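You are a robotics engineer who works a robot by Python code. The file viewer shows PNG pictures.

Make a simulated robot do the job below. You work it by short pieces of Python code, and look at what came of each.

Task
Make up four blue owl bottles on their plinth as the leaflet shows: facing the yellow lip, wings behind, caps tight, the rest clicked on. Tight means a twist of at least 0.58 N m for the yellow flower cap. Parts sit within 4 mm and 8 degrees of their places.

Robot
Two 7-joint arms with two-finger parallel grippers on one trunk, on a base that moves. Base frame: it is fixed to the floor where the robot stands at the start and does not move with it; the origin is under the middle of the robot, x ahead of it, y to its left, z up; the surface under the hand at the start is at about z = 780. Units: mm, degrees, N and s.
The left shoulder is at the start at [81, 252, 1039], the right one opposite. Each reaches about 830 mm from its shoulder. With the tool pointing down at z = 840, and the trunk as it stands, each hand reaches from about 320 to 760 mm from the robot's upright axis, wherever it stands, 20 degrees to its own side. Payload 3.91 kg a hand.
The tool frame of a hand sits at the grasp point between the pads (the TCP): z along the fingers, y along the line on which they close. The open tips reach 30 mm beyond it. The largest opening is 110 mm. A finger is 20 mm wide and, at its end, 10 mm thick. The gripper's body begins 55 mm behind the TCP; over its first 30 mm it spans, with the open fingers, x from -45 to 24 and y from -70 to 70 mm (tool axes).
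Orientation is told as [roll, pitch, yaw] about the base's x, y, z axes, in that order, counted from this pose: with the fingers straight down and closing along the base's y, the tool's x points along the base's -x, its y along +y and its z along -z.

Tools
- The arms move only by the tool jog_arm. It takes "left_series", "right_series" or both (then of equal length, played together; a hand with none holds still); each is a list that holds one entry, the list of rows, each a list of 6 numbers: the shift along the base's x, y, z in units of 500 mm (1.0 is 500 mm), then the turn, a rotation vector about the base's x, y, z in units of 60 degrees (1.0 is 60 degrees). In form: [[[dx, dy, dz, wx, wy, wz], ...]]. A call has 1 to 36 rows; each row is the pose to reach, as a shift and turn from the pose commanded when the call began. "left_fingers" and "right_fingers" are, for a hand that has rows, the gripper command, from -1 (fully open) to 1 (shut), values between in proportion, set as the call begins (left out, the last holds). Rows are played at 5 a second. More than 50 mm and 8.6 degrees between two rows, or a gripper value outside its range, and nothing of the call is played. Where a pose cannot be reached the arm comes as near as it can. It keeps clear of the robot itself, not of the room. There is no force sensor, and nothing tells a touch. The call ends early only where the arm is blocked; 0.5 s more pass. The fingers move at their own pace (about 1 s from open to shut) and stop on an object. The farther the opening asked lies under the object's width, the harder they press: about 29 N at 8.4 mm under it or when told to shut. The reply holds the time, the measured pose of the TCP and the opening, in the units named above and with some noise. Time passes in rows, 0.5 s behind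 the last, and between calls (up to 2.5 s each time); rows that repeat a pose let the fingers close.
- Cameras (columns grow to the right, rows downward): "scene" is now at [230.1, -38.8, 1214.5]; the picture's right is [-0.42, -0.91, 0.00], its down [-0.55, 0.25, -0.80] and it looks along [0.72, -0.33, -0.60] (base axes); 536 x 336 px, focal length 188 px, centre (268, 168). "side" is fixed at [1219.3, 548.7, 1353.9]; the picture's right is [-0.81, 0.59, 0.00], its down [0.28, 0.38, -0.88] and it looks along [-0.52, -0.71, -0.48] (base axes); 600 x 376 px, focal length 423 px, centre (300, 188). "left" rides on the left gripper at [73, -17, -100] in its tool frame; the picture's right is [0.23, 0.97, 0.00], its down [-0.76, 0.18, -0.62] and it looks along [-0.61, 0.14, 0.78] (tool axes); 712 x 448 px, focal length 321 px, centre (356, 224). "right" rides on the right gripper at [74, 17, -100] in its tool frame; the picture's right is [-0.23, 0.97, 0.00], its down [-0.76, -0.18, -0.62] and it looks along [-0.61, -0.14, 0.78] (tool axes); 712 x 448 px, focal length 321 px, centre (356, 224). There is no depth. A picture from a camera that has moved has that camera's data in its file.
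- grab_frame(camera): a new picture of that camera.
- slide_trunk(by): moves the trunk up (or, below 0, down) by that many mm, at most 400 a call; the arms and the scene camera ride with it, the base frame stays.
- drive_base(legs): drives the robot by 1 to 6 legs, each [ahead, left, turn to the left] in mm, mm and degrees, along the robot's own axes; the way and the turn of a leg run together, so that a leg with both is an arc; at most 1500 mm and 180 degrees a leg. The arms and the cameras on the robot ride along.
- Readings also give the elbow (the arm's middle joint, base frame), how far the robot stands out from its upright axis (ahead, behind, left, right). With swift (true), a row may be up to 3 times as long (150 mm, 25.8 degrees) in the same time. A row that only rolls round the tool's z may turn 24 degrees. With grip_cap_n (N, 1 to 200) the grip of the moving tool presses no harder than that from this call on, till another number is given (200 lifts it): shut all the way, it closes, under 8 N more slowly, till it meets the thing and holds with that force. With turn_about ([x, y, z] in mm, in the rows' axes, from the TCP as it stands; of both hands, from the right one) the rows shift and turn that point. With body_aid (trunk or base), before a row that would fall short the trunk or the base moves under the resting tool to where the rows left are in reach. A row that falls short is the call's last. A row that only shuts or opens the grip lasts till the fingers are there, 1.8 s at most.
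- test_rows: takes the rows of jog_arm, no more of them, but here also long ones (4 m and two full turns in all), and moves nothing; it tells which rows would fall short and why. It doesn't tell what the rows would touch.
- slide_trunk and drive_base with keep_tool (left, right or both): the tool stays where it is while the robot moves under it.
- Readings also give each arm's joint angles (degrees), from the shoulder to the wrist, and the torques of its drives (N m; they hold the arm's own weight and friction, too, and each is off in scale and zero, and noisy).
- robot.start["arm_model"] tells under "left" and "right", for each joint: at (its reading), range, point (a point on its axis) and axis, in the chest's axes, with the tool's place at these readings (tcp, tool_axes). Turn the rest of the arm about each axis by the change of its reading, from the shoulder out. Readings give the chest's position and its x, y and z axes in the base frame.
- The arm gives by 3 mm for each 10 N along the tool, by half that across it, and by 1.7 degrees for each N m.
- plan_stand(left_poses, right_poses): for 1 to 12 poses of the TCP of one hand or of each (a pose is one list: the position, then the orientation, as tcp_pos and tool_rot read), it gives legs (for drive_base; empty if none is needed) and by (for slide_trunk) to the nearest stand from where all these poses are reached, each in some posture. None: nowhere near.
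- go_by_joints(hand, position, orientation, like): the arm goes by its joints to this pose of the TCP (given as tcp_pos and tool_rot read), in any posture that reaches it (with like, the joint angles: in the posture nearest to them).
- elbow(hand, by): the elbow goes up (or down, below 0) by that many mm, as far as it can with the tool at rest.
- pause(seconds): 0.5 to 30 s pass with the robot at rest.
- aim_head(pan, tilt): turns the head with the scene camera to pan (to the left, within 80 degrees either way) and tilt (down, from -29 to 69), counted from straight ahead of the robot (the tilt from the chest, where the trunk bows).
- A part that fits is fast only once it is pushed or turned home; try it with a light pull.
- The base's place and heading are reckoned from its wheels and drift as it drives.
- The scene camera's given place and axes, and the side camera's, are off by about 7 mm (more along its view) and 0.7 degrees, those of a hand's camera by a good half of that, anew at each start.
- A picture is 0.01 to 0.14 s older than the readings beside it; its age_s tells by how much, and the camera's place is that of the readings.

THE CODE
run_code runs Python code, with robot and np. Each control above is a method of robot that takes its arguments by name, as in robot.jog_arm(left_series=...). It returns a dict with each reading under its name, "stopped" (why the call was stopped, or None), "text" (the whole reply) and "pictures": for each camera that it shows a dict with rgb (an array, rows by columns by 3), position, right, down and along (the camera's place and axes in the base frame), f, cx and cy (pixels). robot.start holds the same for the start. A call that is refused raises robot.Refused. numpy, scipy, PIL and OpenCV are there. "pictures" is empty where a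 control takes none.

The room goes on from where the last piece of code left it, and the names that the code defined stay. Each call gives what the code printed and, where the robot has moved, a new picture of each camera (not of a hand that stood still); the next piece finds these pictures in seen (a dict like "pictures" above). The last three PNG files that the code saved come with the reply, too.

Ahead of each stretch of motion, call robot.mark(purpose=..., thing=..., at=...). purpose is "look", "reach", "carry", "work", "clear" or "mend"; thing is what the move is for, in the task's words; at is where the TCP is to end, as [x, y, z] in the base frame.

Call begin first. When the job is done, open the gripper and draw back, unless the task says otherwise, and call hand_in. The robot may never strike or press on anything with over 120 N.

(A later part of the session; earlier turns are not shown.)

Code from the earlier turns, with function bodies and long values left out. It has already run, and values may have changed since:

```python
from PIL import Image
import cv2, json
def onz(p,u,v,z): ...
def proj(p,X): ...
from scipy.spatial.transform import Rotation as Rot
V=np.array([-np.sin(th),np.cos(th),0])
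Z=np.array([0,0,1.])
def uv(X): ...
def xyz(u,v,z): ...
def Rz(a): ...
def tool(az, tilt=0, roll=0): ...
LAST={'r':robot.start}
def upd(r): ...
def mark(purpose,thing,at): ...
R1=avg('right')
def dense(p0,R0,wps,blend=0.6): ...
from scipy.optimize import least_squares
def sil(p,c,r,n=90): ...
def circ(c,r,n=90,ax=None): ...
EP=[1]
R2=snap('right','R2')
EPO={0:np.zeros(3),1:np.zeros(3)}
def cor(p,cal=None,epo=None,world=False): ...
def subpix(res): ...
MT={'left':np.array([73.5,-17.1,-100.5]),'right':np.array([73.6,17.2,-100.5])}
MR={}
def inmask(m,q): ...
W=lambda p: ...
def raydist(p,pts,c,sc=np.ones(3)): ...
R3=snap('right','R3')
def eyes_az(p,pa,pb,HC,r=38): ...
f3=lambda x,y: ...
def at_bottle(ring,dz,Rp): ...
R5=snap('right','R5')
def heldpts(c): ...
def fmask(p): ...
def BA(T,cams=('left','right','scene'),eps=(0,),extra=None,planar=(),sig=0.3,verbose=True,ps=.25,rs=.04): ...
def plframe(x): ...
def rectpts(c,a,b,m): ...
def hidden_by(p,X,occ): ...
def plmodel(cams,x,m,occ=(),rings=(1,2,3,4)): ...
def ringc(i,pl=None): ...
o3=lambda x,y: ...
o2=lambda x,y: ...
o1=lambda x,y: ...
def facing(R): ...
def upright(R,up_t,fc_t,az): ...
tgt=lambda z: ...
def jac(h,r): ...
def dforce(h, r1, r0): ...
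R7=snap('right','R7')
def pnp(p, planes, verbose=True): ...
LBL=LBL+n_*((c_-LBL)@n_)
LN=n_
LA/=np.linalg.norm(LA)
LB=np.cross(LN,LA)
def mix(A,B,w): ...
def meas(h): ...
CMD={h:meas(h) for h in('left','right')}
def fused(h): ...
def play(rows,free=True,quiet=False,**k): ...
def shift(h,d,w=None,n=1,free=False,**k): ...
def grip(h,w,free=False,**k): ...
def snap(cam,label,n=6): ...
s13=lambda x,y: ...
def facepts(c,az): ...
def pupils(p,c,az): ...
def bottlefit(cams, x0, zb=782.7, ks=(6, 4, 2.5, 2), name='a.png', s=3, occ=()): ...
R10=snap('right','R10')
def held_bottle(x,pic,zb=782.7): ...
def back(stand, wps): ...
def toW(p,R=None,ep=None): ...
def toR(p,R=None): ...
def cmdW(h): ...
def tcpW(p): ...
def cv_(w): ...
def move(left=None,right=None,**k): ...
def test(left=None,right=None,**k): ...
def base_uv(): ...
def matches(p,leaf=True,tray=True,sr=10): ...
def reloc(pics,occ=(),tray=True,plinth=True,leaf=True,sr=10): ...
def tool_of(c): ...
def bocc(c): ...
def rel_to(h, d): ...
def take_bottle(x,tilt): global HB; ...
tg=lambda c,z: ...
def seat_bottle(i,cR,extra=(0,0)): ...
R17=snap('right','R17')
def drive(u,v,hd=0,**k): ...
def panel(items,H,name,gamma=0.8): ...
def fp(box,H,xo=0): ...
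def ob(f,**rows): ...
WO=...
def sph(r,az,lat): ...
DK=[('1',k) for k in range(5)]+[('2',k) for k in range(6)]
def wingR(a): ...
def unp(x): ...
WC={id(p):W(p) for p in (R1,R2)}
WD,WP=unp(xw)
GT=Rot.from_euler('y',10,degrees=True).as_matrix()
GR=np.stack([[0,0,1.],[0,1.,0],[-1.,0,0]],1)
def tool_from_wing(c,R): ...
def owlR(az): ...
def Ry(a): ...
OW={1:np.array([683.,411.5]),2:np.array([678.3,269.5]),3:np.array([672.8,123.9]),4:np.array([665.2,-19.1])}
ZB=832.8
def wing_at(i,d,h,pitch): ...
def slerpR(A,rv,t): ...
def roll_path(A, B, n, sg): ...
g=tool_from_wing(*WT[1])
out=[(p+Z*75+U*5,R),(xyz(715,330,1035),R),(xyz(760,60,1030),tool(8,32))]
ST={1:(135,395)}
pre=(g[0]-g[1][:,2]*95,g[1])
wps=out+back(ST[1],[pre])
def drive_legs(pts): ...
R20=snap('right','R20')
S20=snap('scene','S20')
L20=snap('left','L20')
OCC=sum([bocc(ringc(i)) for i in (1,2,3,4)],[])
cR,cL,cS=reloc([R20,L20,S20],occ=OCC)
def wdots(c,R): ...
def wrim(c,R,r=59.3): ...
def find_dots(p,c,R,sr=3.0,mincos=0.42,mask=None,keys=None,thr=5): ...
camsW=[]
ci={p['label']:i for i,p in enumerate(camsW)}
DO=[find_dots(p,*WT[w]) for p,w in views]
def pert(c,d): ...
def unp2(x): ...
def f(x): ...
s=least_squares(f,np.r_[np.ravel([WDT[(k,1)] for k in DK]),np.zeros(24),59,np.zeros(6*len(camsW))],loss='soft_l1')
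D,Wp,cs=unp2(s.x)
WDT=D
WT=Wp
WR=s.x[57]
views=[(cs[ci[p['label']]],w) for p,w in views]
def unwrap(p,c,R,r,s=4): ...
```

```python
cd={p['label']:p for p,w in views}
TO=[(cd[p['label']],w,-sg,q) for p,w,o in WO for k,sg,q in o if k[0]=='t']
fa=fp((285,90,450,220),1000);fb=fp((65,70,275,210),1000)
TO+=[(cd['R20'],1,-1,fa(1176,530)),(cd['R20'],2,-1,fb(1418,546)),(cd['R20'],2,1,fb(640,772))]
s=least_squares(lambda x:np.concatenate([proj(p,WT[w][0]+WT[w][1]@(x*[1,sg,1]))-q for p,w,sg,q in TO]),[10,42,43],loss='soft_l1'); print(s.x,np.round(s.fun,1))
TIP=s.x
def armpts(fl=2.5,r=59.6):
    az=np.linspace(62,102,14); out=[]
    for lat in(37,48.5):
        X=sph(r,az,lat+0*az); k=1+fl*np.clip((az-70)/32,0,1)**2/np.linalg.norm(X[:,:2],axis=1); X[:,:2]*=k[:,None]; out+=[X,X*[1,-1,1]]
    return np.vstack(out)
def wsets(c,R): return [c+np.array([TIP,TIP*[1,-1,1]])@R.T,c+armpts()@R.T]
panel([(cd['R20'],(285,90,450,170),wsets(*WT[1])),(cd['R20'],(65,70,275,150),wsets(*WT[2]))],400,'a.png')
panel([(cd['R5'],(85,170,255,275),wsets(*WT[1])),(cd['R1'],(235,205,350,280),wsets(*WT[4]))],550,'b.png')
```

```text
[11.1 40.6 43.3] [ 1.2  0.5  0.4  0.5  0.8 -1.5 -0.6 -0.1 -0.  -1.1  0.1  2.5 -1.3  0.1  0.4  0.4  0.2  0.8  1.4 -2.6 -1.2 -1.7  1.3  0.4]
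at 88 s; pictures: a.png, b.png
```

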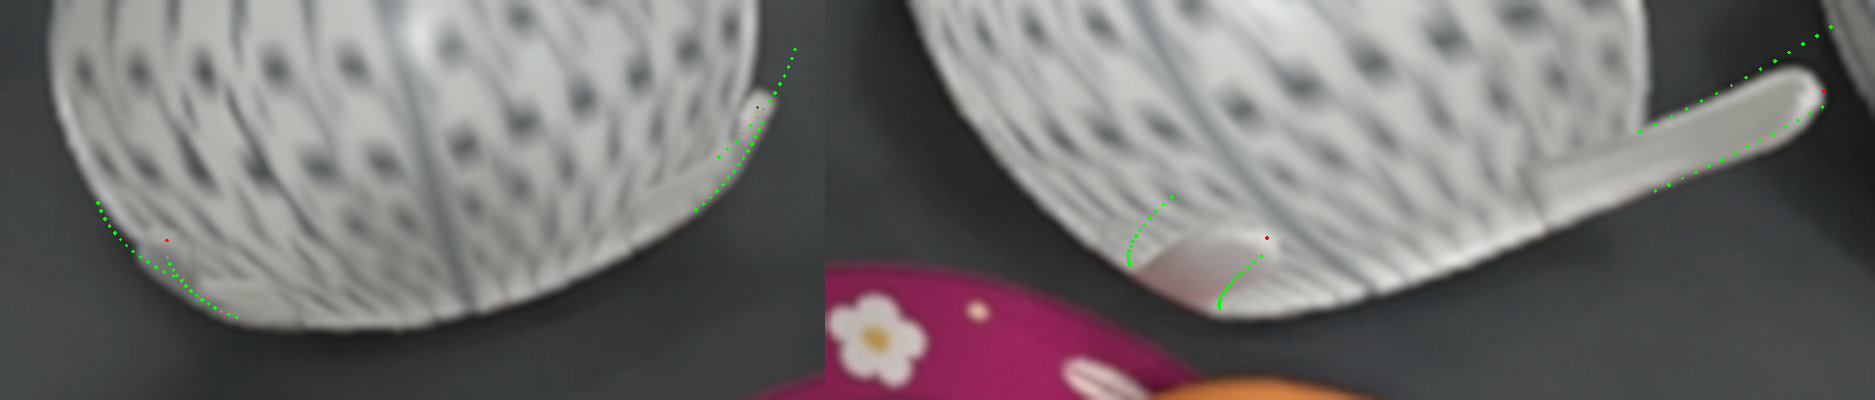

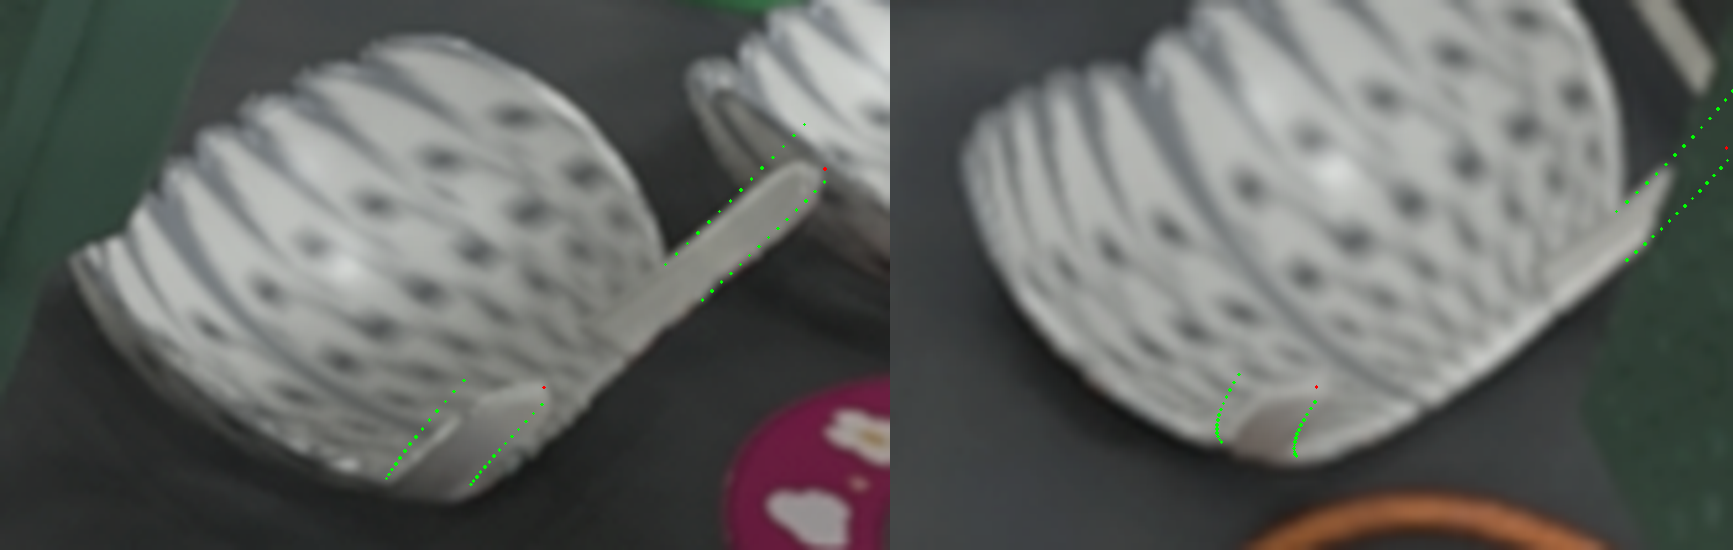

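```python
def wingcloud():
    P_=[]
    for az in np.arange(-74,74.1,2):
        a=abs(az); lo=np.interp(a,[0,8,22,38,52,66,72,74],[-38,-42,-43,-41,-37,-31,-20,-5]); hi=np.interp(a,[0,62,64,68,72,74],[49,49,37,30,18,5])
        for lat in np.linspace(lo,hi,24): P_+= [sph(58.3,az,lat),sph(60.6,az,lat)]
    for az in np.r_[np.arange(62,105,2),-np.arange(62,105,2)]:
        for lat in (39,43,48.5): P_+=[sph(58,az,lat),sph(60,az,lat)]
    return np.array(P_)
WCL=wingcloud()
def boxpts(x,y,z,st=4):
    g=np.array(np.meshgrid(*[np.linspace(a,b,max(2,int((b-a)/st)+1)) for a,b in (x,y,z)])).reshape(3,-1).T
    k=np.zeros(len(g),bool)
    for i,(a,b) in enumerate((x,y,z)): k|=(np.abs(g[:,i]-a)<1e-6)|(np.abs(g[:,i]-b)<1e-6)
    return g[k]
def handcloud(w,st=4):
    return np.vstack([boxpts((-10,10),(w/2,w/2+10),(8,30),st),boxpts((-10,10),(-w/2-10,-w/2),(8,30),st),boxpts((-10,10),(w/2,w/2+17),(-55,8),st),boxpts((-10,10),(-w/2-17,-w/2),(-55,8),st),
        boxpts((-24,24),(-70,70),(-110,-55),st),boxpts((-45,-24),(-22,22),(-105,-55),st)])
def bottle_sd(X):   # X in the owl's frame, origin at the body's centre
    r=np.hypot(X[:,0],X[:,1]); z=X[:,2]
    cyl=lambda R_,z0,z1:np.hypot(np.maximum(r-R_,0),np.maximum(np.maximum(z0-z,z-z1),0))+np.minimum(np.maximum(r-R_,np.maximum(z0-z,z-z1)),0)
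    return np.min([np.hypot(r,z)-55.6,np.hypot(r,z-76.2)-38,cyl(18.5,100,126),cyl(21,107,110),cyl(43,-60,-44.4),z+51.3],0)
GP=np.array([20.,0,44.5]); HCL=handcloud(91)@GR.T+GP
def clear(d,h,pit):
    R=Ry(pit); o=np.array([-d,0,h]); return bottle_sd(WCL@R.T+o).min(),bottle_sd(HCL@R.T+o).min()
for h in (150,130,110,90,75,60,50,40,32,25,18,12,6,0):
    best=[]
    for pit in (0,-6,-12):
        ds=np.arange(0,45,1.); c=np.array([clear(d,h,pit) for d in ds]); m=c.min(1); i=np.argmax(np.minimum(m,12)-0.01*ds); ok=ds[m>2]
        best.append('p%d d%2d %4.1f/%4.1f [%s]'%(pit,ds[i],*c[i],'%d-%d'%(ok[0],ok[-1]) if len(ok) else ''))
    print(h,' | '.join(best))
```

```text
150 p0 d 0 16.6/61.2 [0-44] | p-6 d 2 12.4/62.6 [0-44] | p-12 d 9 12.2/60.4 [0-44]
130 p0 d 6 12.3/47.0 [0-44] | p-6 d12 12.8/45.6 [1-44] | p-12 d17 12.5/42.5 [6-44]
110 p0 d 8 12.5/32.7 [0-44] | p-6 d12 12.8/33.5 [1-44] | p-12 d16 12.8/34.7 [4-44]
90 p0 d 3 12.1/27.0 [0-37] | p-6 d12 12.4/27.0 [0-40] | p-12 d20 12.4/22.8 [6-44]
75 p0 d16 12.1/18.4 [4-35] | p-6 d23 12.4/14.0 [11-35] | p-12 d27 10.2/10.5 [18-36]
60 p0 d26 11.1/11.0 [12-35] | p-6 d26  9.7/ 9.5 [18-33] | p-12 d28  6.3/ 6.3 [24-32]
50 p0 d29  7.6/ 8.1 [15-35] | p-6 d26  7.6/ 8.5 [20-32] | p-12 d28  5.0/ 4.2 [25-30]
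40 p0 d29  4.8/ 5.1 [22-33] | p-6 d27  6.2/ 6.4 [21-31] | p-12 d26  3.2/ 4.1 [25-28]
32 p0 d26  2.9/ 2.7 [24-26] | p-6 d27  5.4/ 5.6 [20-30] | p-12 d25  3.5/ 3.4 [24-26]
25 p0 d22  2.2/ 2.8 [22-22] | p-6 d24  4.6/ 4.5 [18-27] | p-12 d23  3.5/ 3.9 [21-24]
18 p0 d19  3.3/ 3.1 [13-20] | p-6 d20  4.7/ 4.7 [16-22] | p-12 d21  3.8/ 4.4 [18-23]
12 p0 d15  4.9/ 5.5 [10-18] | p-6 d17  4.8/ 5.2 [12-20] | p-12 d19  4.5/ 5.1 [15-22]
6 p0 d14  5.5/ 5.3 [6-17] | p-6 d15  5.9/ 5.5 [7-18] | p-12 d16  5.4/ 5.7 [10-19]
0 p0 d 1  2.2/ 1.5 [] | p-6 d17  2.8/ 2.5 [9-17] | p-12 d12  2.3/ 3.0 [12-17]
at 88 s; pictures: none, as the robot has not moved
```

```python
def wingfit(p,c,R,its=(4,2.5,2),verbose=True,mask=None,zprior=None):
    for sr in its:
        o=find_dots(p,c,R,sr=sr,mask=mask)
        if len(o)<5: print('few dots',len(o)); return c,R
        D=np.array([WDT[k] for k in o]);q=np.array(list(o.values()))
        def f(x):
            r=(proj(p,c+x[:3]+D@(R@Rot.from_rotvec(np.radians(x[3:])).as_matrix()).T)-q).ravel()/0.3
            return np.r_[r,x[:3]/15,x[3:]/15]
        s=least_squares(f,np.zeros(6),loss='soft_l1'); c=c+s.x[:3]; R=R@Rot.from_rotvec(np.radians(s.x[3:])).as_matrix()
    if verbose: print('dots',len(o),'rms px',round(float(np.sqrt((s.fun[:-6]**2).mean()))*0.3,2),'sd',np.round(np.sqrt(np.diag(np.linalg.inv(s.jac.T@s.jac))),2).tolist())
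    return c,R
def wall(c,R): return [c+np.array(list(WDT.values()))@R.T,c+np.vstack([sph(59.4,np.linspace(-104,104,50),48.7+np.zeros(50))])@R.T]
cw,Rw=wingfit(W(R20),*WT[1]); print(uv(cw))
g=tool_from_wing(cw,Rw); print(uv(g[0]))
mark('reach','wings',toR(g[0]))
r=move(right=[(g[0]-g[1][:,2]*35,g[1]),(g[0],g[1],18)],rw=106)
R21=snap('right','R21'); cw,Rw=wingfit(W(R21),cw,Rw); p,R=tcpW(R21)
print('tcp in wing',Rw.T@(p-cw),np.degrees(Rot.from_matrix(Rw.T@R@GR.T).as_rotvec()))
panel([(W(R21),(200,90,540,330),wall(cw,Rw))],900,'a.png')
```

```text
dots 21 rms px 0.17 sd [0.38, 0.32, 0.36, 0.21, 0.29, 0.38]
[ 764.6 -214.8  842.8]
[ 719.3 -231.1  850.5]
  right at [ 721.9 -234.1  848. ] lag [ 0.6  1.1 -2.5] [ 0.1 -0.1 -0.2] w 106.1 q [118, 64, -84, 52, 93, -76, -34] tq [14.42, 0.35, 5.99, 1.76, 0.2, 0.07, 0.16]
dots 20 rms px 0.21 sd [0.27, 0.28, 0.16, 0.25, 0.25, 0.3]
tcp in wing [19.  -0.1 44.3] [-0.1 -0.2 -0.1]
at 90 s; pictures: scene, right, side, a.png
```

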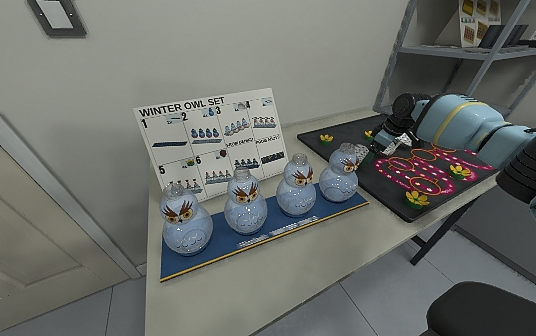

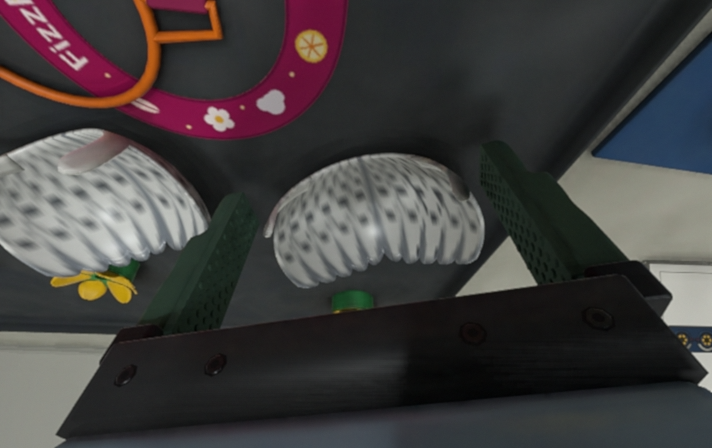

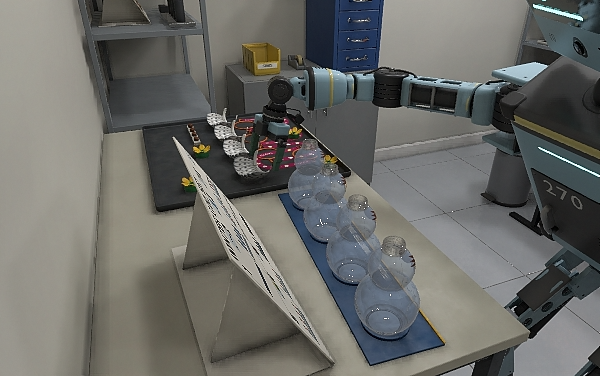

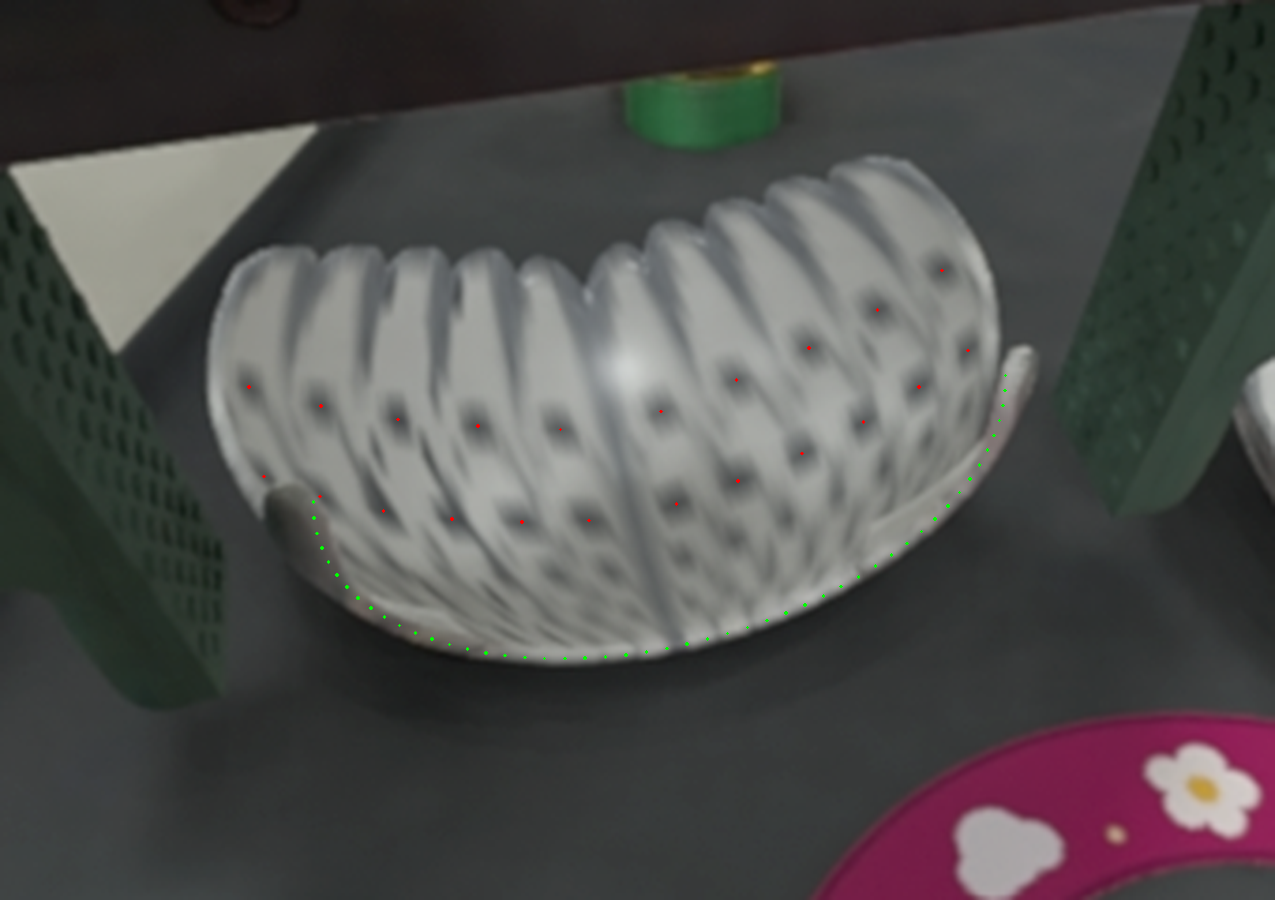

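```python
r=grip('right',70,free=True,grip_cap_n=14)
R22=snap('right','R22'); c2,R2_=wingfit(W(R22),cw,Rw); p,R=tcpW(R22)
print('tcp in wing',R2_.T@(p-c2),np.degrees(Rot.from_matrix(R2_.T@R@GR.T).as_rotvec()))
panel([(W(R22),(200,90,540,330),wall(c2,R2_))],900,'a.png')
```

```text
right at [ 721.6 -234.6  848.2] lag [ 0.1  0.2 -1.5] [ 0.1 -0.2 -0.1] w 90.4 q [118, 64, -84, 52, 93, -76, -34] tq [14.09, 1.04, 5.66, 1.68, 0.27, -0.03, 0.08]
dots 18 rms px 0.22 sd [0.35, 0.34, 0.2, 0.28, 0.35, 0.37]
tcp in wing [18.5 -0.2 44.6] [-0.1 -0.4 -0.3]
at 91 s; pictures: scene, right, side, a.png
```

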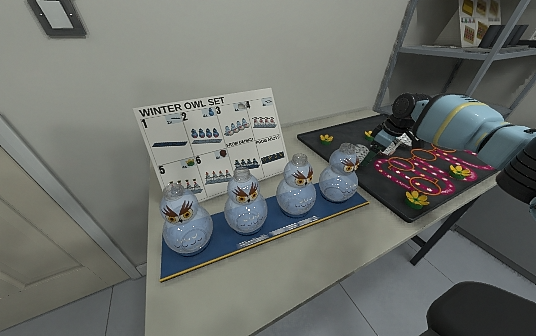

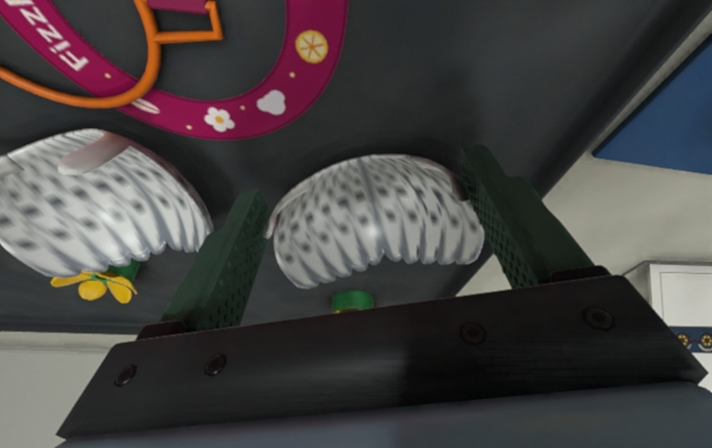

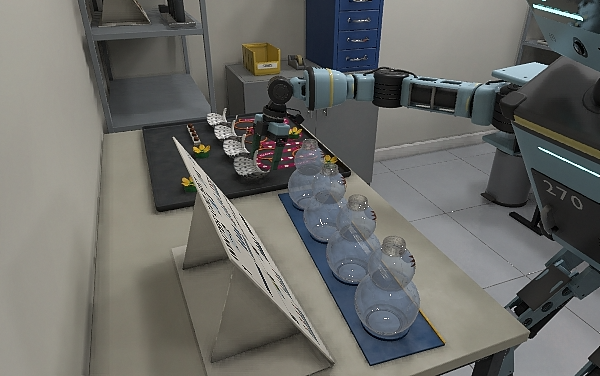

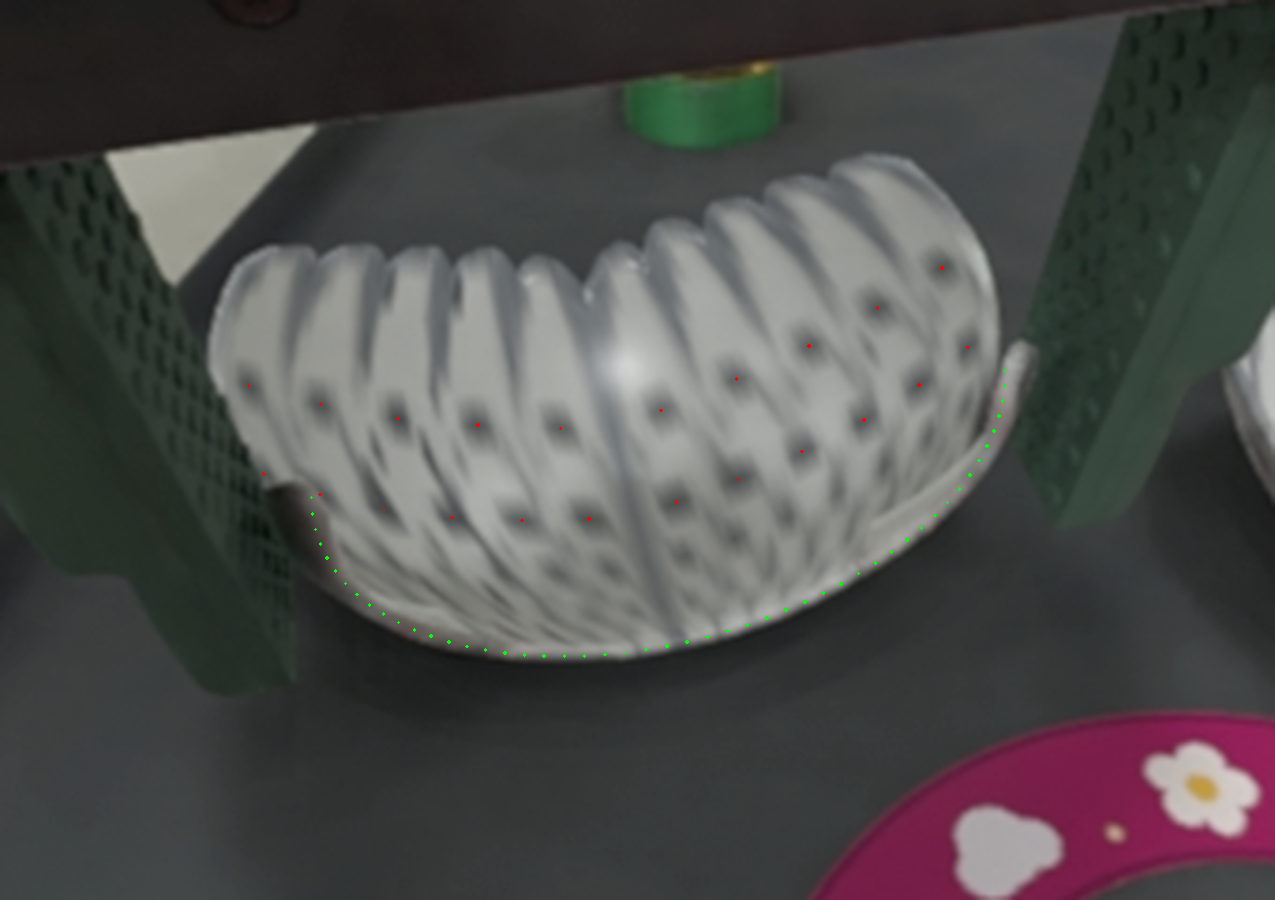

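```python
OW={1:np.array([684.2,411.4]),2:np.array([678.6,269.9]),3:np.array([672.6,123.8]),4:np.array([664.6,-19.3])}; OA={1:178.0,2:177.8,3:177.6,4:177.4}
p,R=tcpW(R22); HW=(R.T@(c2-p),R.T@R2_)      # wing in the tool
def wing_tool(c,Rw): R=Rw@HW[1].T; return c-R@HW[0],R
def wing_at(i,d,h,pitch,off=(0,0,0)):
    R=owlR(OA[i]); return wing_tool(xyz(*OW[i],ZB)-R[:,0]*d+Z*h+R@np.array(off,float),R@Ry(pitch))
def carry_wing(i):
    p,R=cmdW('right'); top=wing_at(i,12,172,-6); Rs,ro=roll_path(R,top[1],5,-1); dv=OW[i][1]-411.4
    P_=[xyz(715,-190+dv,965),xyz(700,-50+dv,1055),xyz(690,130+dv,1085),xyz(680,300+dv,1085),top[0]+Z*8]
    return [(p+R[:,2]*-45,R,30)]+[(a,b,44,8.2) for a,b in zip(P_,Rs)]+[wing_at(i,14,135,-6)+(30,)]
def path_clear(h,wps,cloud,owls=(1,2,3,4),blend=0.6):
    A=dense(*cmdW(h),wps,blend)[::6]; m=[]
    for a in A:
        X=a[:3]+cloud@Rot.from_quat(a[3:]).as_matrix().T
        d=[bottle_sd((X-xyz(*OW[i],ZB))[X[:,2]>800]).min() for i in owls if (X[:,2]>800).any()]
        Y=X-LBL; k=(Y@LA>-15)&(Y@LA<435)&(Y@LB<315)
        m.append((min(d),(Y[k]@LN).min() if k.any() else 999,X[:,2].min()))
    m=np.array(m); print('clear owls %.0f (at %.2f) leaflet %.0f lowest %.0f'%(m[:,0].min(),m[:,0].argmin()/len(m),m[:,1].min(),m[:,2].min()))
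def armcloud(h,w):
    return np.vstack([handcloud(w,8),boxpts((-42,42),(-42,42),(-160,-110),10),boxpts((-55,55),(-55,55),(-245,-150),14),boxpts((55,95),(MT[h][1]-18,MT[h][1]+18),(-130,-88),8)])
wr=carry_wing(1)
path_clear('right',wr[1:],np.vstack([armcloud('right',91),HW[0]+WCL[::3]@HW[1].T]))
def camat(h,p,R):
    Rc=R@MR[h]; return cor(dict(cam=h,position=p+R@MT[h],right=Rc[:,0],down=Rc[:,1],along=Rc[:,2],f=321.3,cx=356,cy=224))
def lwait(i,az=-42,t=22): return xyz(OW[i][0]-75,OW[i][1]+150,1025),tool(az,t)
def lhold(i,az=-42,t=22): R=tool(az,t); return xyz(*OW[i],951)-R[:,2]*24,R
for az,t in((-42,22),(-50,20),(-55,15)):
    c=camat('left',*lwait(1,az,t)); print(proj(c,xyz(*OW[1],ZB)),proj(c,xyz(*OW[1],950)))
    test(left=[lwait(1,az,t),(lhold(1,az,t)[0]+Z*40,lhold(1,az,t)[1]),lhold(1,az,t)],right=wr+[wing_at(1,27,40,-6),wing_at(1,0,0,0)])
```

```text
clear owls 16 (at 0.99) leaflet 125 lowest 782
[283.7 125.9] [257.  220.1]
30 rows: every row is in reach
[302.7 143.3] [280.9 235.1]
30 rows: every row is in reach
[311.8 167.5] [293.2 256.3]
30 rows: every row is in reach
at 91 s; pictures: scene, side
```

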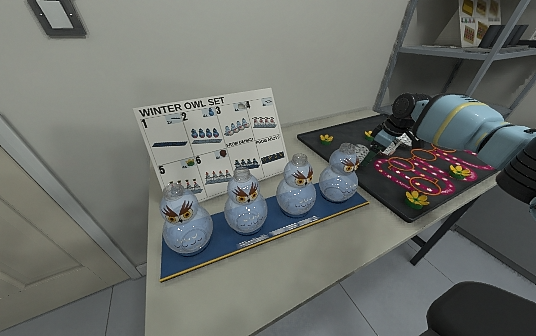

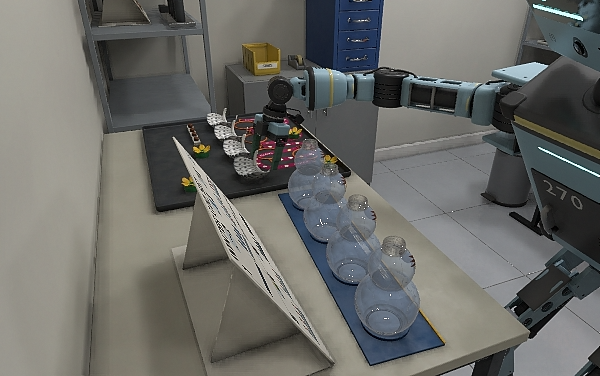

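```python
def lwait(i,az=-44,t=22): return xyz(OW[i][0]-75,OW[i][1]+165,1020),tool(az,t)
mark('carry','wings',toR(wr[-1][0]))
r=move(right=wr,left=[lwait(1)],blend=0.6,grip_cap_n=200)
R23=snap('right','R23');L23=snap('left','L23');S23=snap('scene','S23')
p,R=tcpW(R23); c2,R2_=wingfit(W(R23),p+R@HW[0],R@HW[1])
print('tcp in wing',R2_.T@(p-c2),np.degrees(Rot.from_matrix(R2_.T@R@GR.T).as_rotvec()))
```

```text
left at [ 611.4  572.5 1019.8] lag [-1.2 -0.  -0.2] [-0.2 -0.1 -0.1] w 110.0 q [139, 52, -81, 118, -80, 84, -156] tq [12.09, -2.58, 7.11, -1.51, -0.16, -0.51, 0.06]
  right at [ 687.6  408.4 1014.1] lag [ 0.   0.9 -0. ] [-0.2 -0.3 -0. ] w 90.1 q [143, 6, -110, 114, 24, -100, -65] tq [15.08, 0.85, 6.4, -1.73, -0.96, -1.06, 0.0]
dots 18 rms px 0.24 sd [0.23, 0.36, 0.34, 0.29, 0.35, 0.38]
tcp in wing [18.7  0.1 44.5] [-0.2 -0.3 -0.1]
at 97 s; pictures: scene, right, left, side
```

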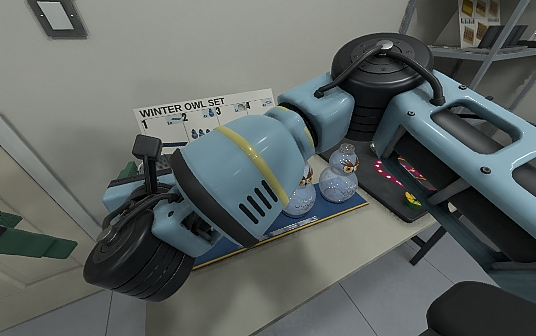

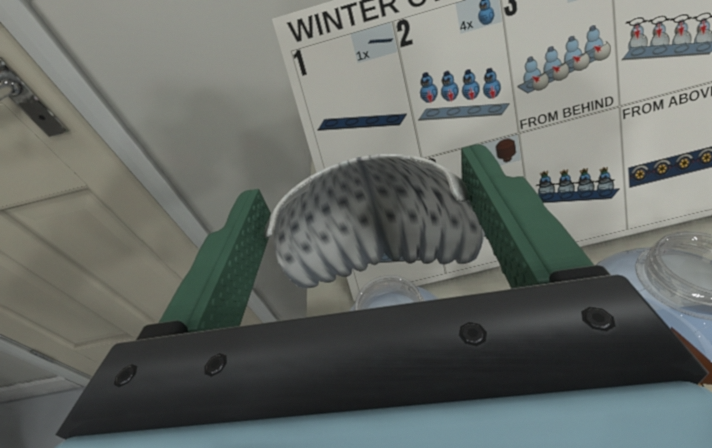

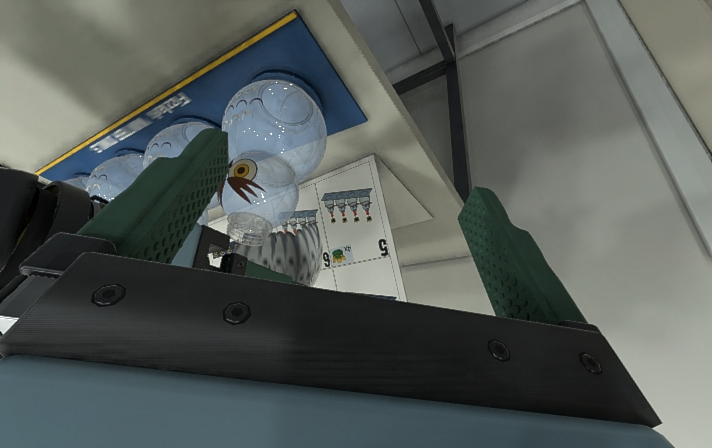

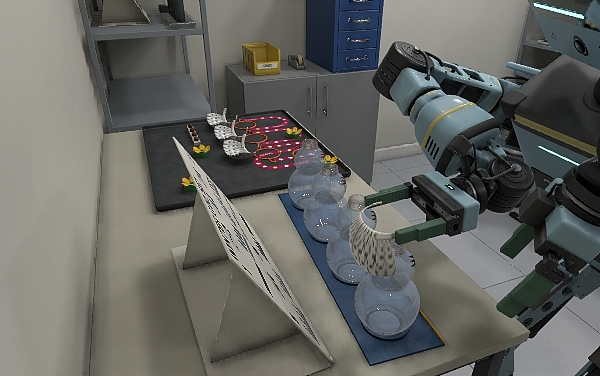

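```python
R23['hide']=[[(260,150),(490,150),(490,300),(260,310)],[(600,220),(712,220),(712,380),(600,300)]]
L23['hide']=[[(80,150),(220,70),(335,70),(335,300),(80,300)]]
cR,cL=reloc([R23,L23],occ=OCC,tray=False)
x1=bottlefit([cL],[*OW[1],178],zb=782,name='a.png',ks=(3,2,2)); print(x1)
p,R=tool_of(cR); HW=(R.T@(wingfit(cR,p+R@HW[0],R@HW[1])[0]-p),R.T@wingfit(cR,p+R@HW[0],R@HW[1],verbose=False)[1])
def wing_state(i,c,Rw):
    O=owlR(OA[i]); e=O.T@(c-xyz(*OW[i],ZB)); print('wing in owl frame: back %.1f side %.1f up %.1f'%(-e[0],e[1],e[2]),'roll/pitch/yaw',np.degrees(Rot.from_matrix(O.T@Rw).as_rotvec()))
wing_state(1,p+R@HW[0],R@HW[1]); print('image - cmd',uv(p-cmdW('right')[0]))
panel([(cR,(330,255,460,325),[circ(xyz(*OW[1],958.5),17.8),circ(xyz(*OW[1],942),20.5)]),(cR,(610,220,712,330),[circ(xyz(*OW[2],958.5),17.8),circ(xyz(*OW[2],942),20.5)])],500,'b.png')
```

```text
R23 pts 82 0.36 edges 0  shift [-0.5 -0.8  0.5] [0.33, -0.06, 0.07]
   L23 pts 9 0.07 edges 5 0.11 shift [0.5 0.8 0.4] [0.12, -0.08, -0.03]
epoch 6 [-1.29, 5.46, -0.05] base (array([126.6, 397.6]), np.float64(-0.24803073210605442))
fit n 62 med 0.25 inl 0.82
eyes 1 [0.  0.9]
[683.7 411.1 176.5]
dots 18 rms px 0.24 sd [0.23, 0.36, 0.34, 0.29, 0.35, 0.38]
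wing in owl frame: back 14.7 side -1.5 up 135.8 roll/pitch/yaw [-0.1 -5.8 -0.2]
image - cmd [-0.4  0.1  0.6]
at 97 s; pictures: a.png, b.png
```

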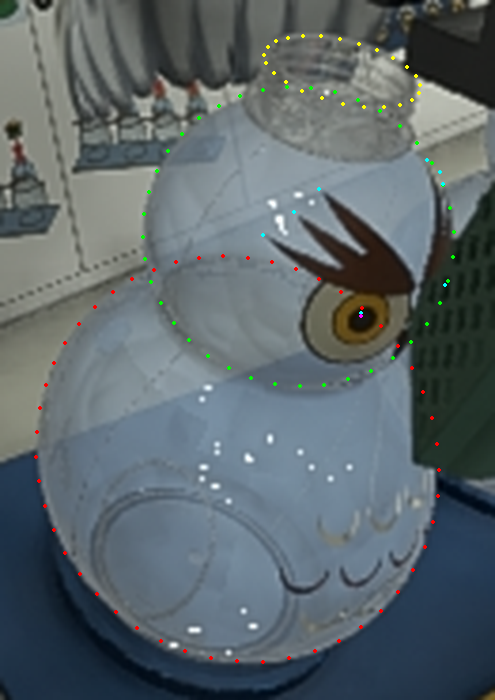

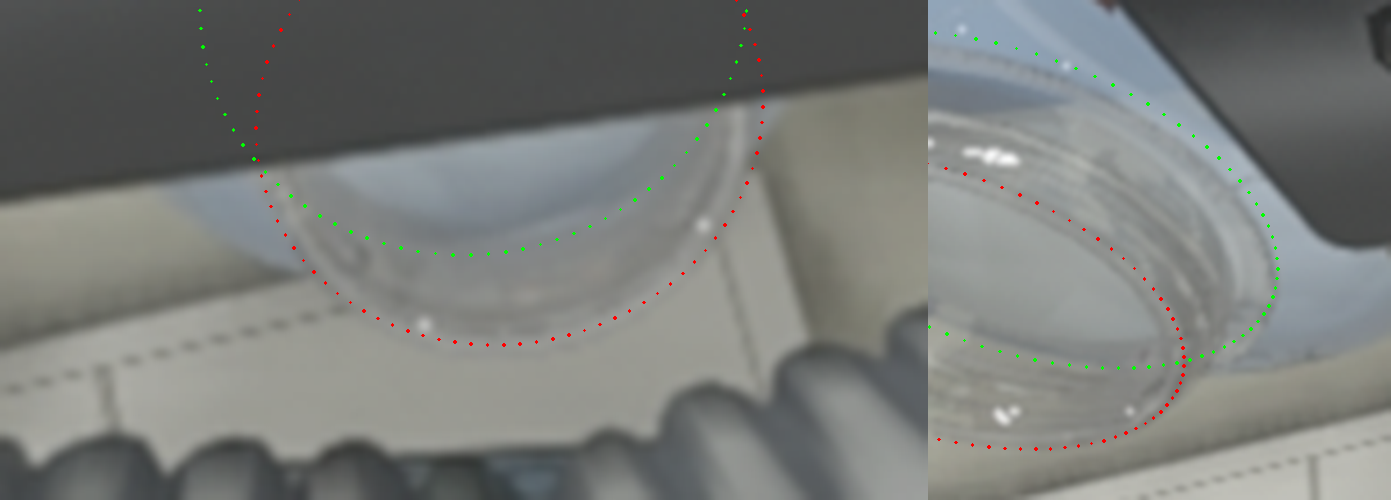

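```python
OW[1]=np.array([684.0,411.3]); OA[1]=177.5
def sync(h,c):
    # take the picture-derived tool pose as the truth for the commanded pose (free air only)
    p,R=toR(*tool_of(c)); CMD[h]=mix(CMD[h],(p,R),0.7)
sync('right',cR)
mark('carry','wings',toR(wing_at(1,0,0,0)[0]))
r=move(right=[wing_at(1,19,90,-6)+(25,),wing_at(1,24,72,-6)+(20,),wing_at(1,26.5,50,-6)+(15,)],blend=0.3)
R24=snap('right','R24');L24=snap('left','L24')
p,R=tcpW(R24); wing_state(1,p+R@HW[0],R@HW[1]); c=W(R24)
panel([(c,(230,60,520,320),[circ(xyz(*OW[1],958.5),17.8),circ(xyz(*OW[1],942),20.5),sil(c,xyz(*OW[1],909),38)]+wall(p+R@HW[0],R@HW[1]))],900,'a.png')
```

```text
right at [700.  405.9 929.9] lag [ 1.2 -0.   0.9] [-0.2  0.1 -0.1] w 90.1 q [135, 4, -118, 110, 16, -100, -58] tq [16.11, -0.33, 6.27, -0.41, -1.08, -1.23, 0.09]
wing in owl frame: back 27.4 side 0.1 up 50.7 roll/pitch/yaw [ 0.1 -6.1 -0.1]
at 98 s; pictures: scene, right, side, a.png
```

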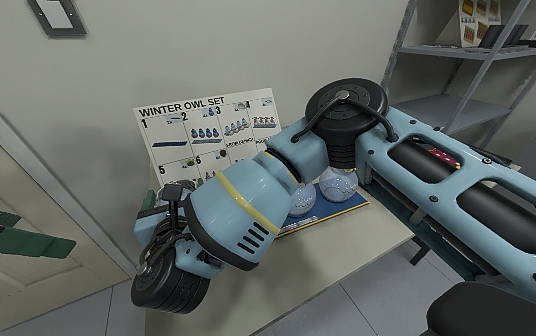

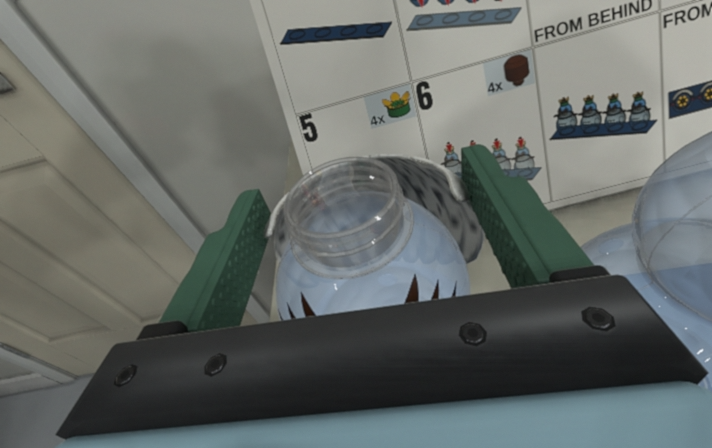

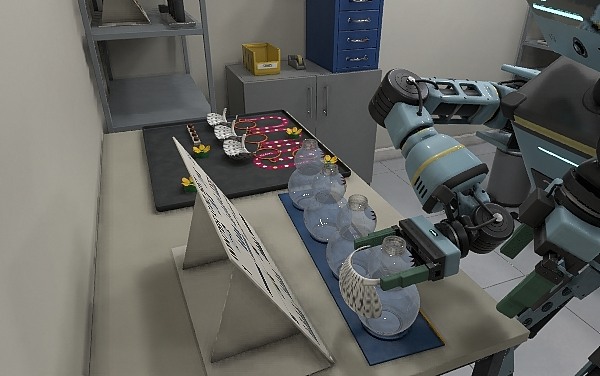

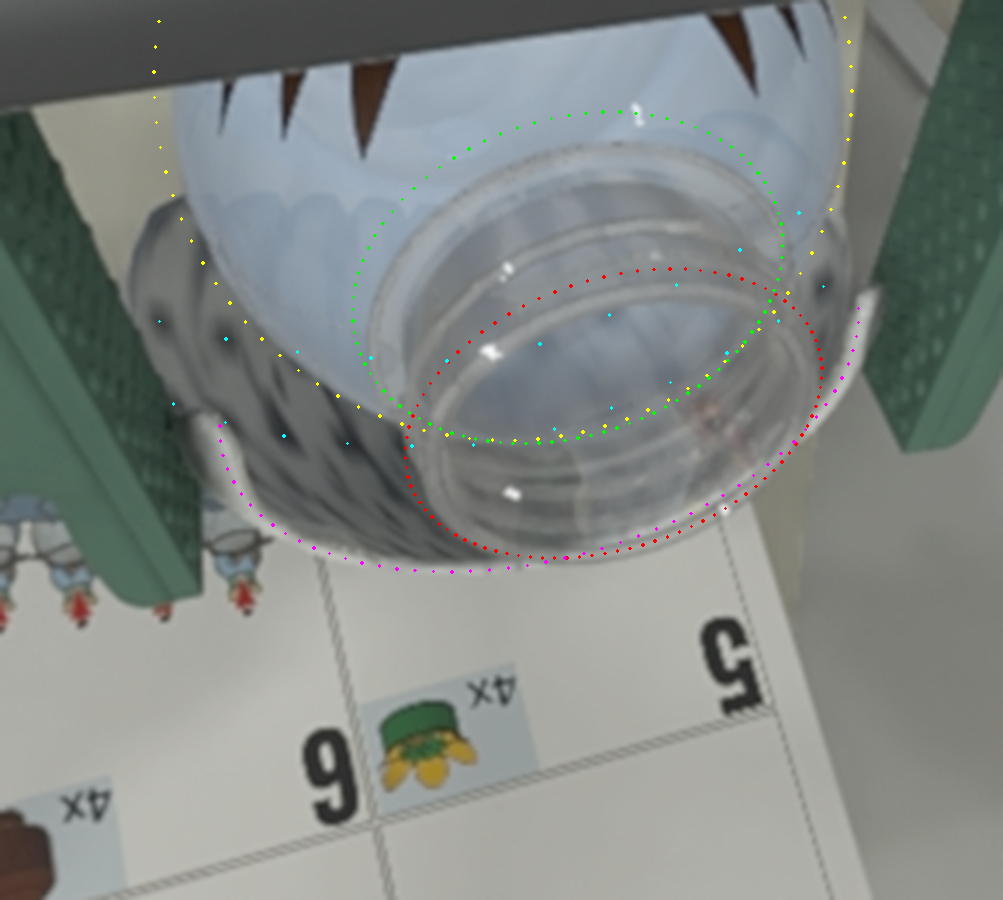

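```python
f24=fp((230,60,520,320),900); c=W(R24)
ob24={('t1',-1):f24(363,157),('t2',-1):f24(284,139),('t3',-1):f24(220,133),('t1',1):f24(756,95),('t2',1):f24(805,60)}
ob24={(k[0],-k[1]):v for k,v in ob24.items()}
hs=[f24(*q) for q in [(174,100),(185,200),(230,295),(300,370),(380,415),(845,100),(835,190)]]
def f(x):
    cc=xyz(*x[:3]); F=facepts(cc,x[3]); return np.r_[np.concatenate([proj(c,F[k])-q for k,q in ob24.items()])/1.0,(raydist(c,hs,cc)-37.8)/0.4]
s=least_squares(f,[684,411,909,177.5]); print(s.x,np.round(s.fun,1)); h24=xyz(*s.x[:3])
fl_=[f24(*q) for q in [(368,350),(400,265),(480,190),(560,152),(640,142),(720,160),(780,220)]]
tp_=[f24(*q) for q in [(425,440),(470,355),(560,303),(660,282),(760,295),(822,380),(790,460),(700,525),(600,562),(500,555),(440,510)]]
for nm,P_ in (('flange',fl_),('top',tp_)):
    s2=least_squares(lambda x:np.array([np.linalg.norm(onz(c,*q,x[0])[:2]-h24[:2]) for q in P_])-x[1],[950,18]); print(nm,s2.x[0]-h24[2],s2.x[1],np.round(s2.fun,1))
def neck(cc): return [circ(cc+Z*50,17.2,40),circ(cc+Z*34,20,40)]
panel([(W(R10),(320,155,410,220),neck(xyz(992.2,-637.2,909.7))),(W(R17),(340,150,430,215),neck(xyz(989.1,-492.2,909.7)))],600,'a.png')
```

```text
[646.2 410.5 920.5   0.7] [  6.5 -19.6   8.9 -18.9  14.3  -5.9 -11.9 -10.3 -13.2  -6.7  -6.6   7.5  19.5  28.4  33.7   3.5  14.7]
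flange 95.54770385008271 36.68227545278039 [0. 0. 0. 0. 0. 0. 0.]
top 67.47962881314118 9.736178816943992 [ 3.7  2.6  0.7 -1.6 -4.3 -6.7 -4.  -0.7  2.3  3.9  4.1]
at 98 s; pictures: a.png
```

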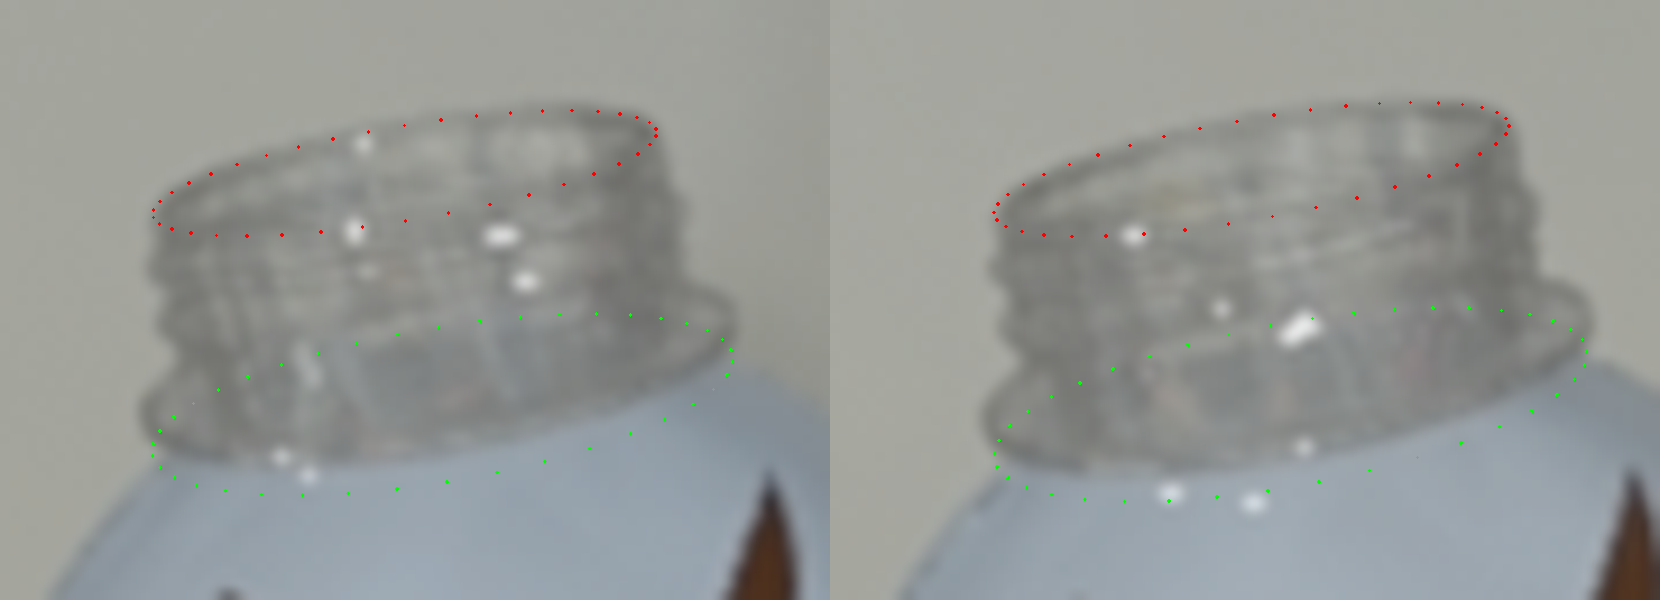

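```python
ob24={(k[0],-k[1]):v for k,v in ob24.items()}
def f(x):
    cc=xyz(*x[:3]); F=facepts(cc,x[3]); return np.r_[np.concatenate([proj(c,F[k])-q for k,q in ob24.items()])/1.0,(raydist(c,hs,cc)-37.8)/0.4,
      (np.array([np.linalg.norm(onz(c,*q,cc[2]+36.6)[:2]-cc[:2]) for q in fl_])-20.4)/0.4,(np.array([np.linalg.norm(onz(c,*q,cc[2]+50.2)[:2]-cc[:2]) for q in tp_])-17.2)/0.4]
s=least_squares(f,[684,411,909,177.5]); print(s.x,np.round(s.fun,1))
def neck(cc): return [circ(cc+Z*50.2,17.2,40),circ(cc+Z*36.6,20.4,40)]
cL=W(L24); p,R=tcpW(R24)
panel([(cL,(205,60,345,270),[sil(cL,xyz(*OW[1],ZB),55.6),sil(cL,xyz(*OW[1],909),38)]+wall(p+R@HW[0],R@HW[1]))],1000,'a.png')
```

```text
[685.7 411.9 907.9 177.8] [ 1.2 -1.   1.2 -0.   0.9  1.3 -1.1 -0.6 -0.9  0.7 -1.4  0.3  1.   1.2  0.7 -1.2 -0.5 -0.2 -1.4 -0.9  0.6  1.   0.8 -0.6  0.2  2.4  1.9  1.2  1.4
  0.8  0.8 -0.5  2.3  1.5 -0.2]
at 98 s; pictures: a.png
```

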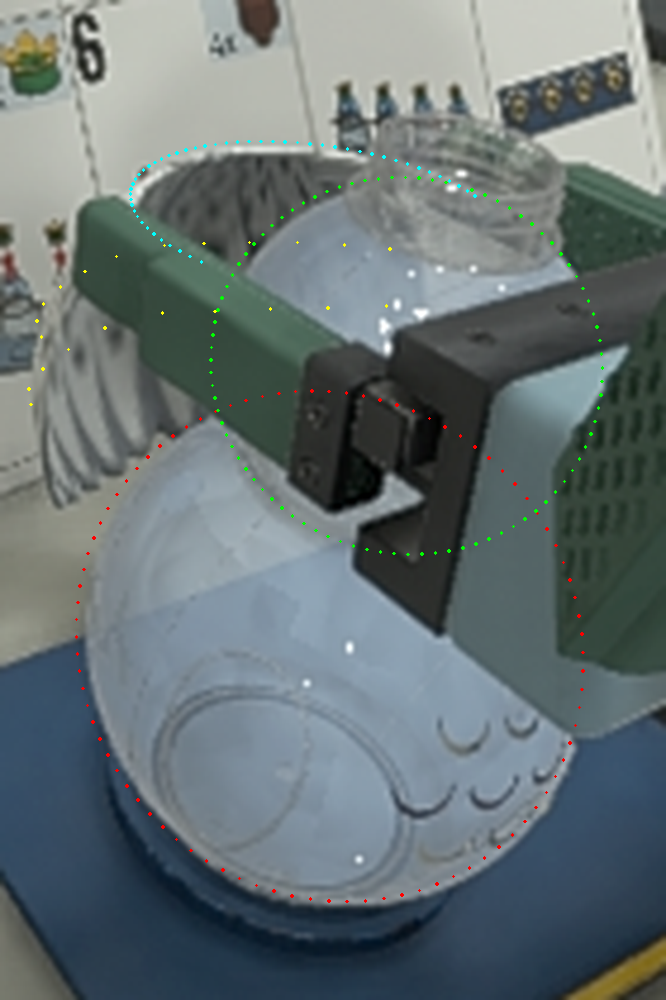

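```python
off=(-0.6,-0.3,-0.6)
def wing_down(i,off): return [wing_at(i,27,38,-6,off)+(12,),wing_at(i,26.5,31,-6,off)+(8,),wing_at(i,24,25,-6,off)+(8,),wing_at(i,20,18,-6,off)+(8,),wing_at(i,17,12,-5.5,off)+(8,),wing_at(i,13,5,-3,off)+(8,4),wing_at(i,9,1,-0.5,off)+(8,4)]
def lhold(i,az=-44,t=22): R=tool(az,t); return xyz(*OW[i],954.5)-R[:,2]*24,R
ph,Rh=lhold(1)
mark('carry','wings',toR(wing_at(1,9,1,0)[0]))
r=move(right=wing_down(1,off),left=[(ph-Rh[:,2]*45+Z*10+V*50,Rh),(ph-Rh[:,2]*32,Rh,25)],lw=62,blend=0.35)
R25=snap('right','R25');L25=snap('left','L25')
p,R=tcpW(R25); wing_state(1,p+R@HW[0],R@HW[1]); c=W(R25); cL=W(L25); hh=xyz(*OW[1],908.6)
panel([(c,(200,0,540,320),neck(hh)+[sil(c,hh,38)]+wall(p+R@HW[0],R@HW[1])),(cL,(200,0,500,320),neck(hh)+[sil(cL,hh,38)]+wall(p+R@HW[0],R@HW[1]))],850,'a.png')
```

```text
left at [ 671.5  422.2 1005. ] lag [ 0.3  1.1 -1.4] [-0.2  0.   0.1] w 61.7 q [138, 25, -85, 98, -87, 80, -148] tq [15.91, 0.03, 7.84, -1.05, -0.21, -0.55, 0.0]
  right at [676.8 405.3 877.6] lag [-0.8 -1.8 -0.2] [ 0.  0. -0.] w 90.1 q [129, -1, -125, 109, 8, -108, -52] tq [15.35, -0.8, 5.58, -0.22, -0.69, -1.28, -0.01]
wing in owl frame: back 9.0 side 1.1 up 0.2 roll/pitch/yaw [-0.  -0.5 -0. ]
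at 101 s; pictures: scene, right, left, side, a.png
```

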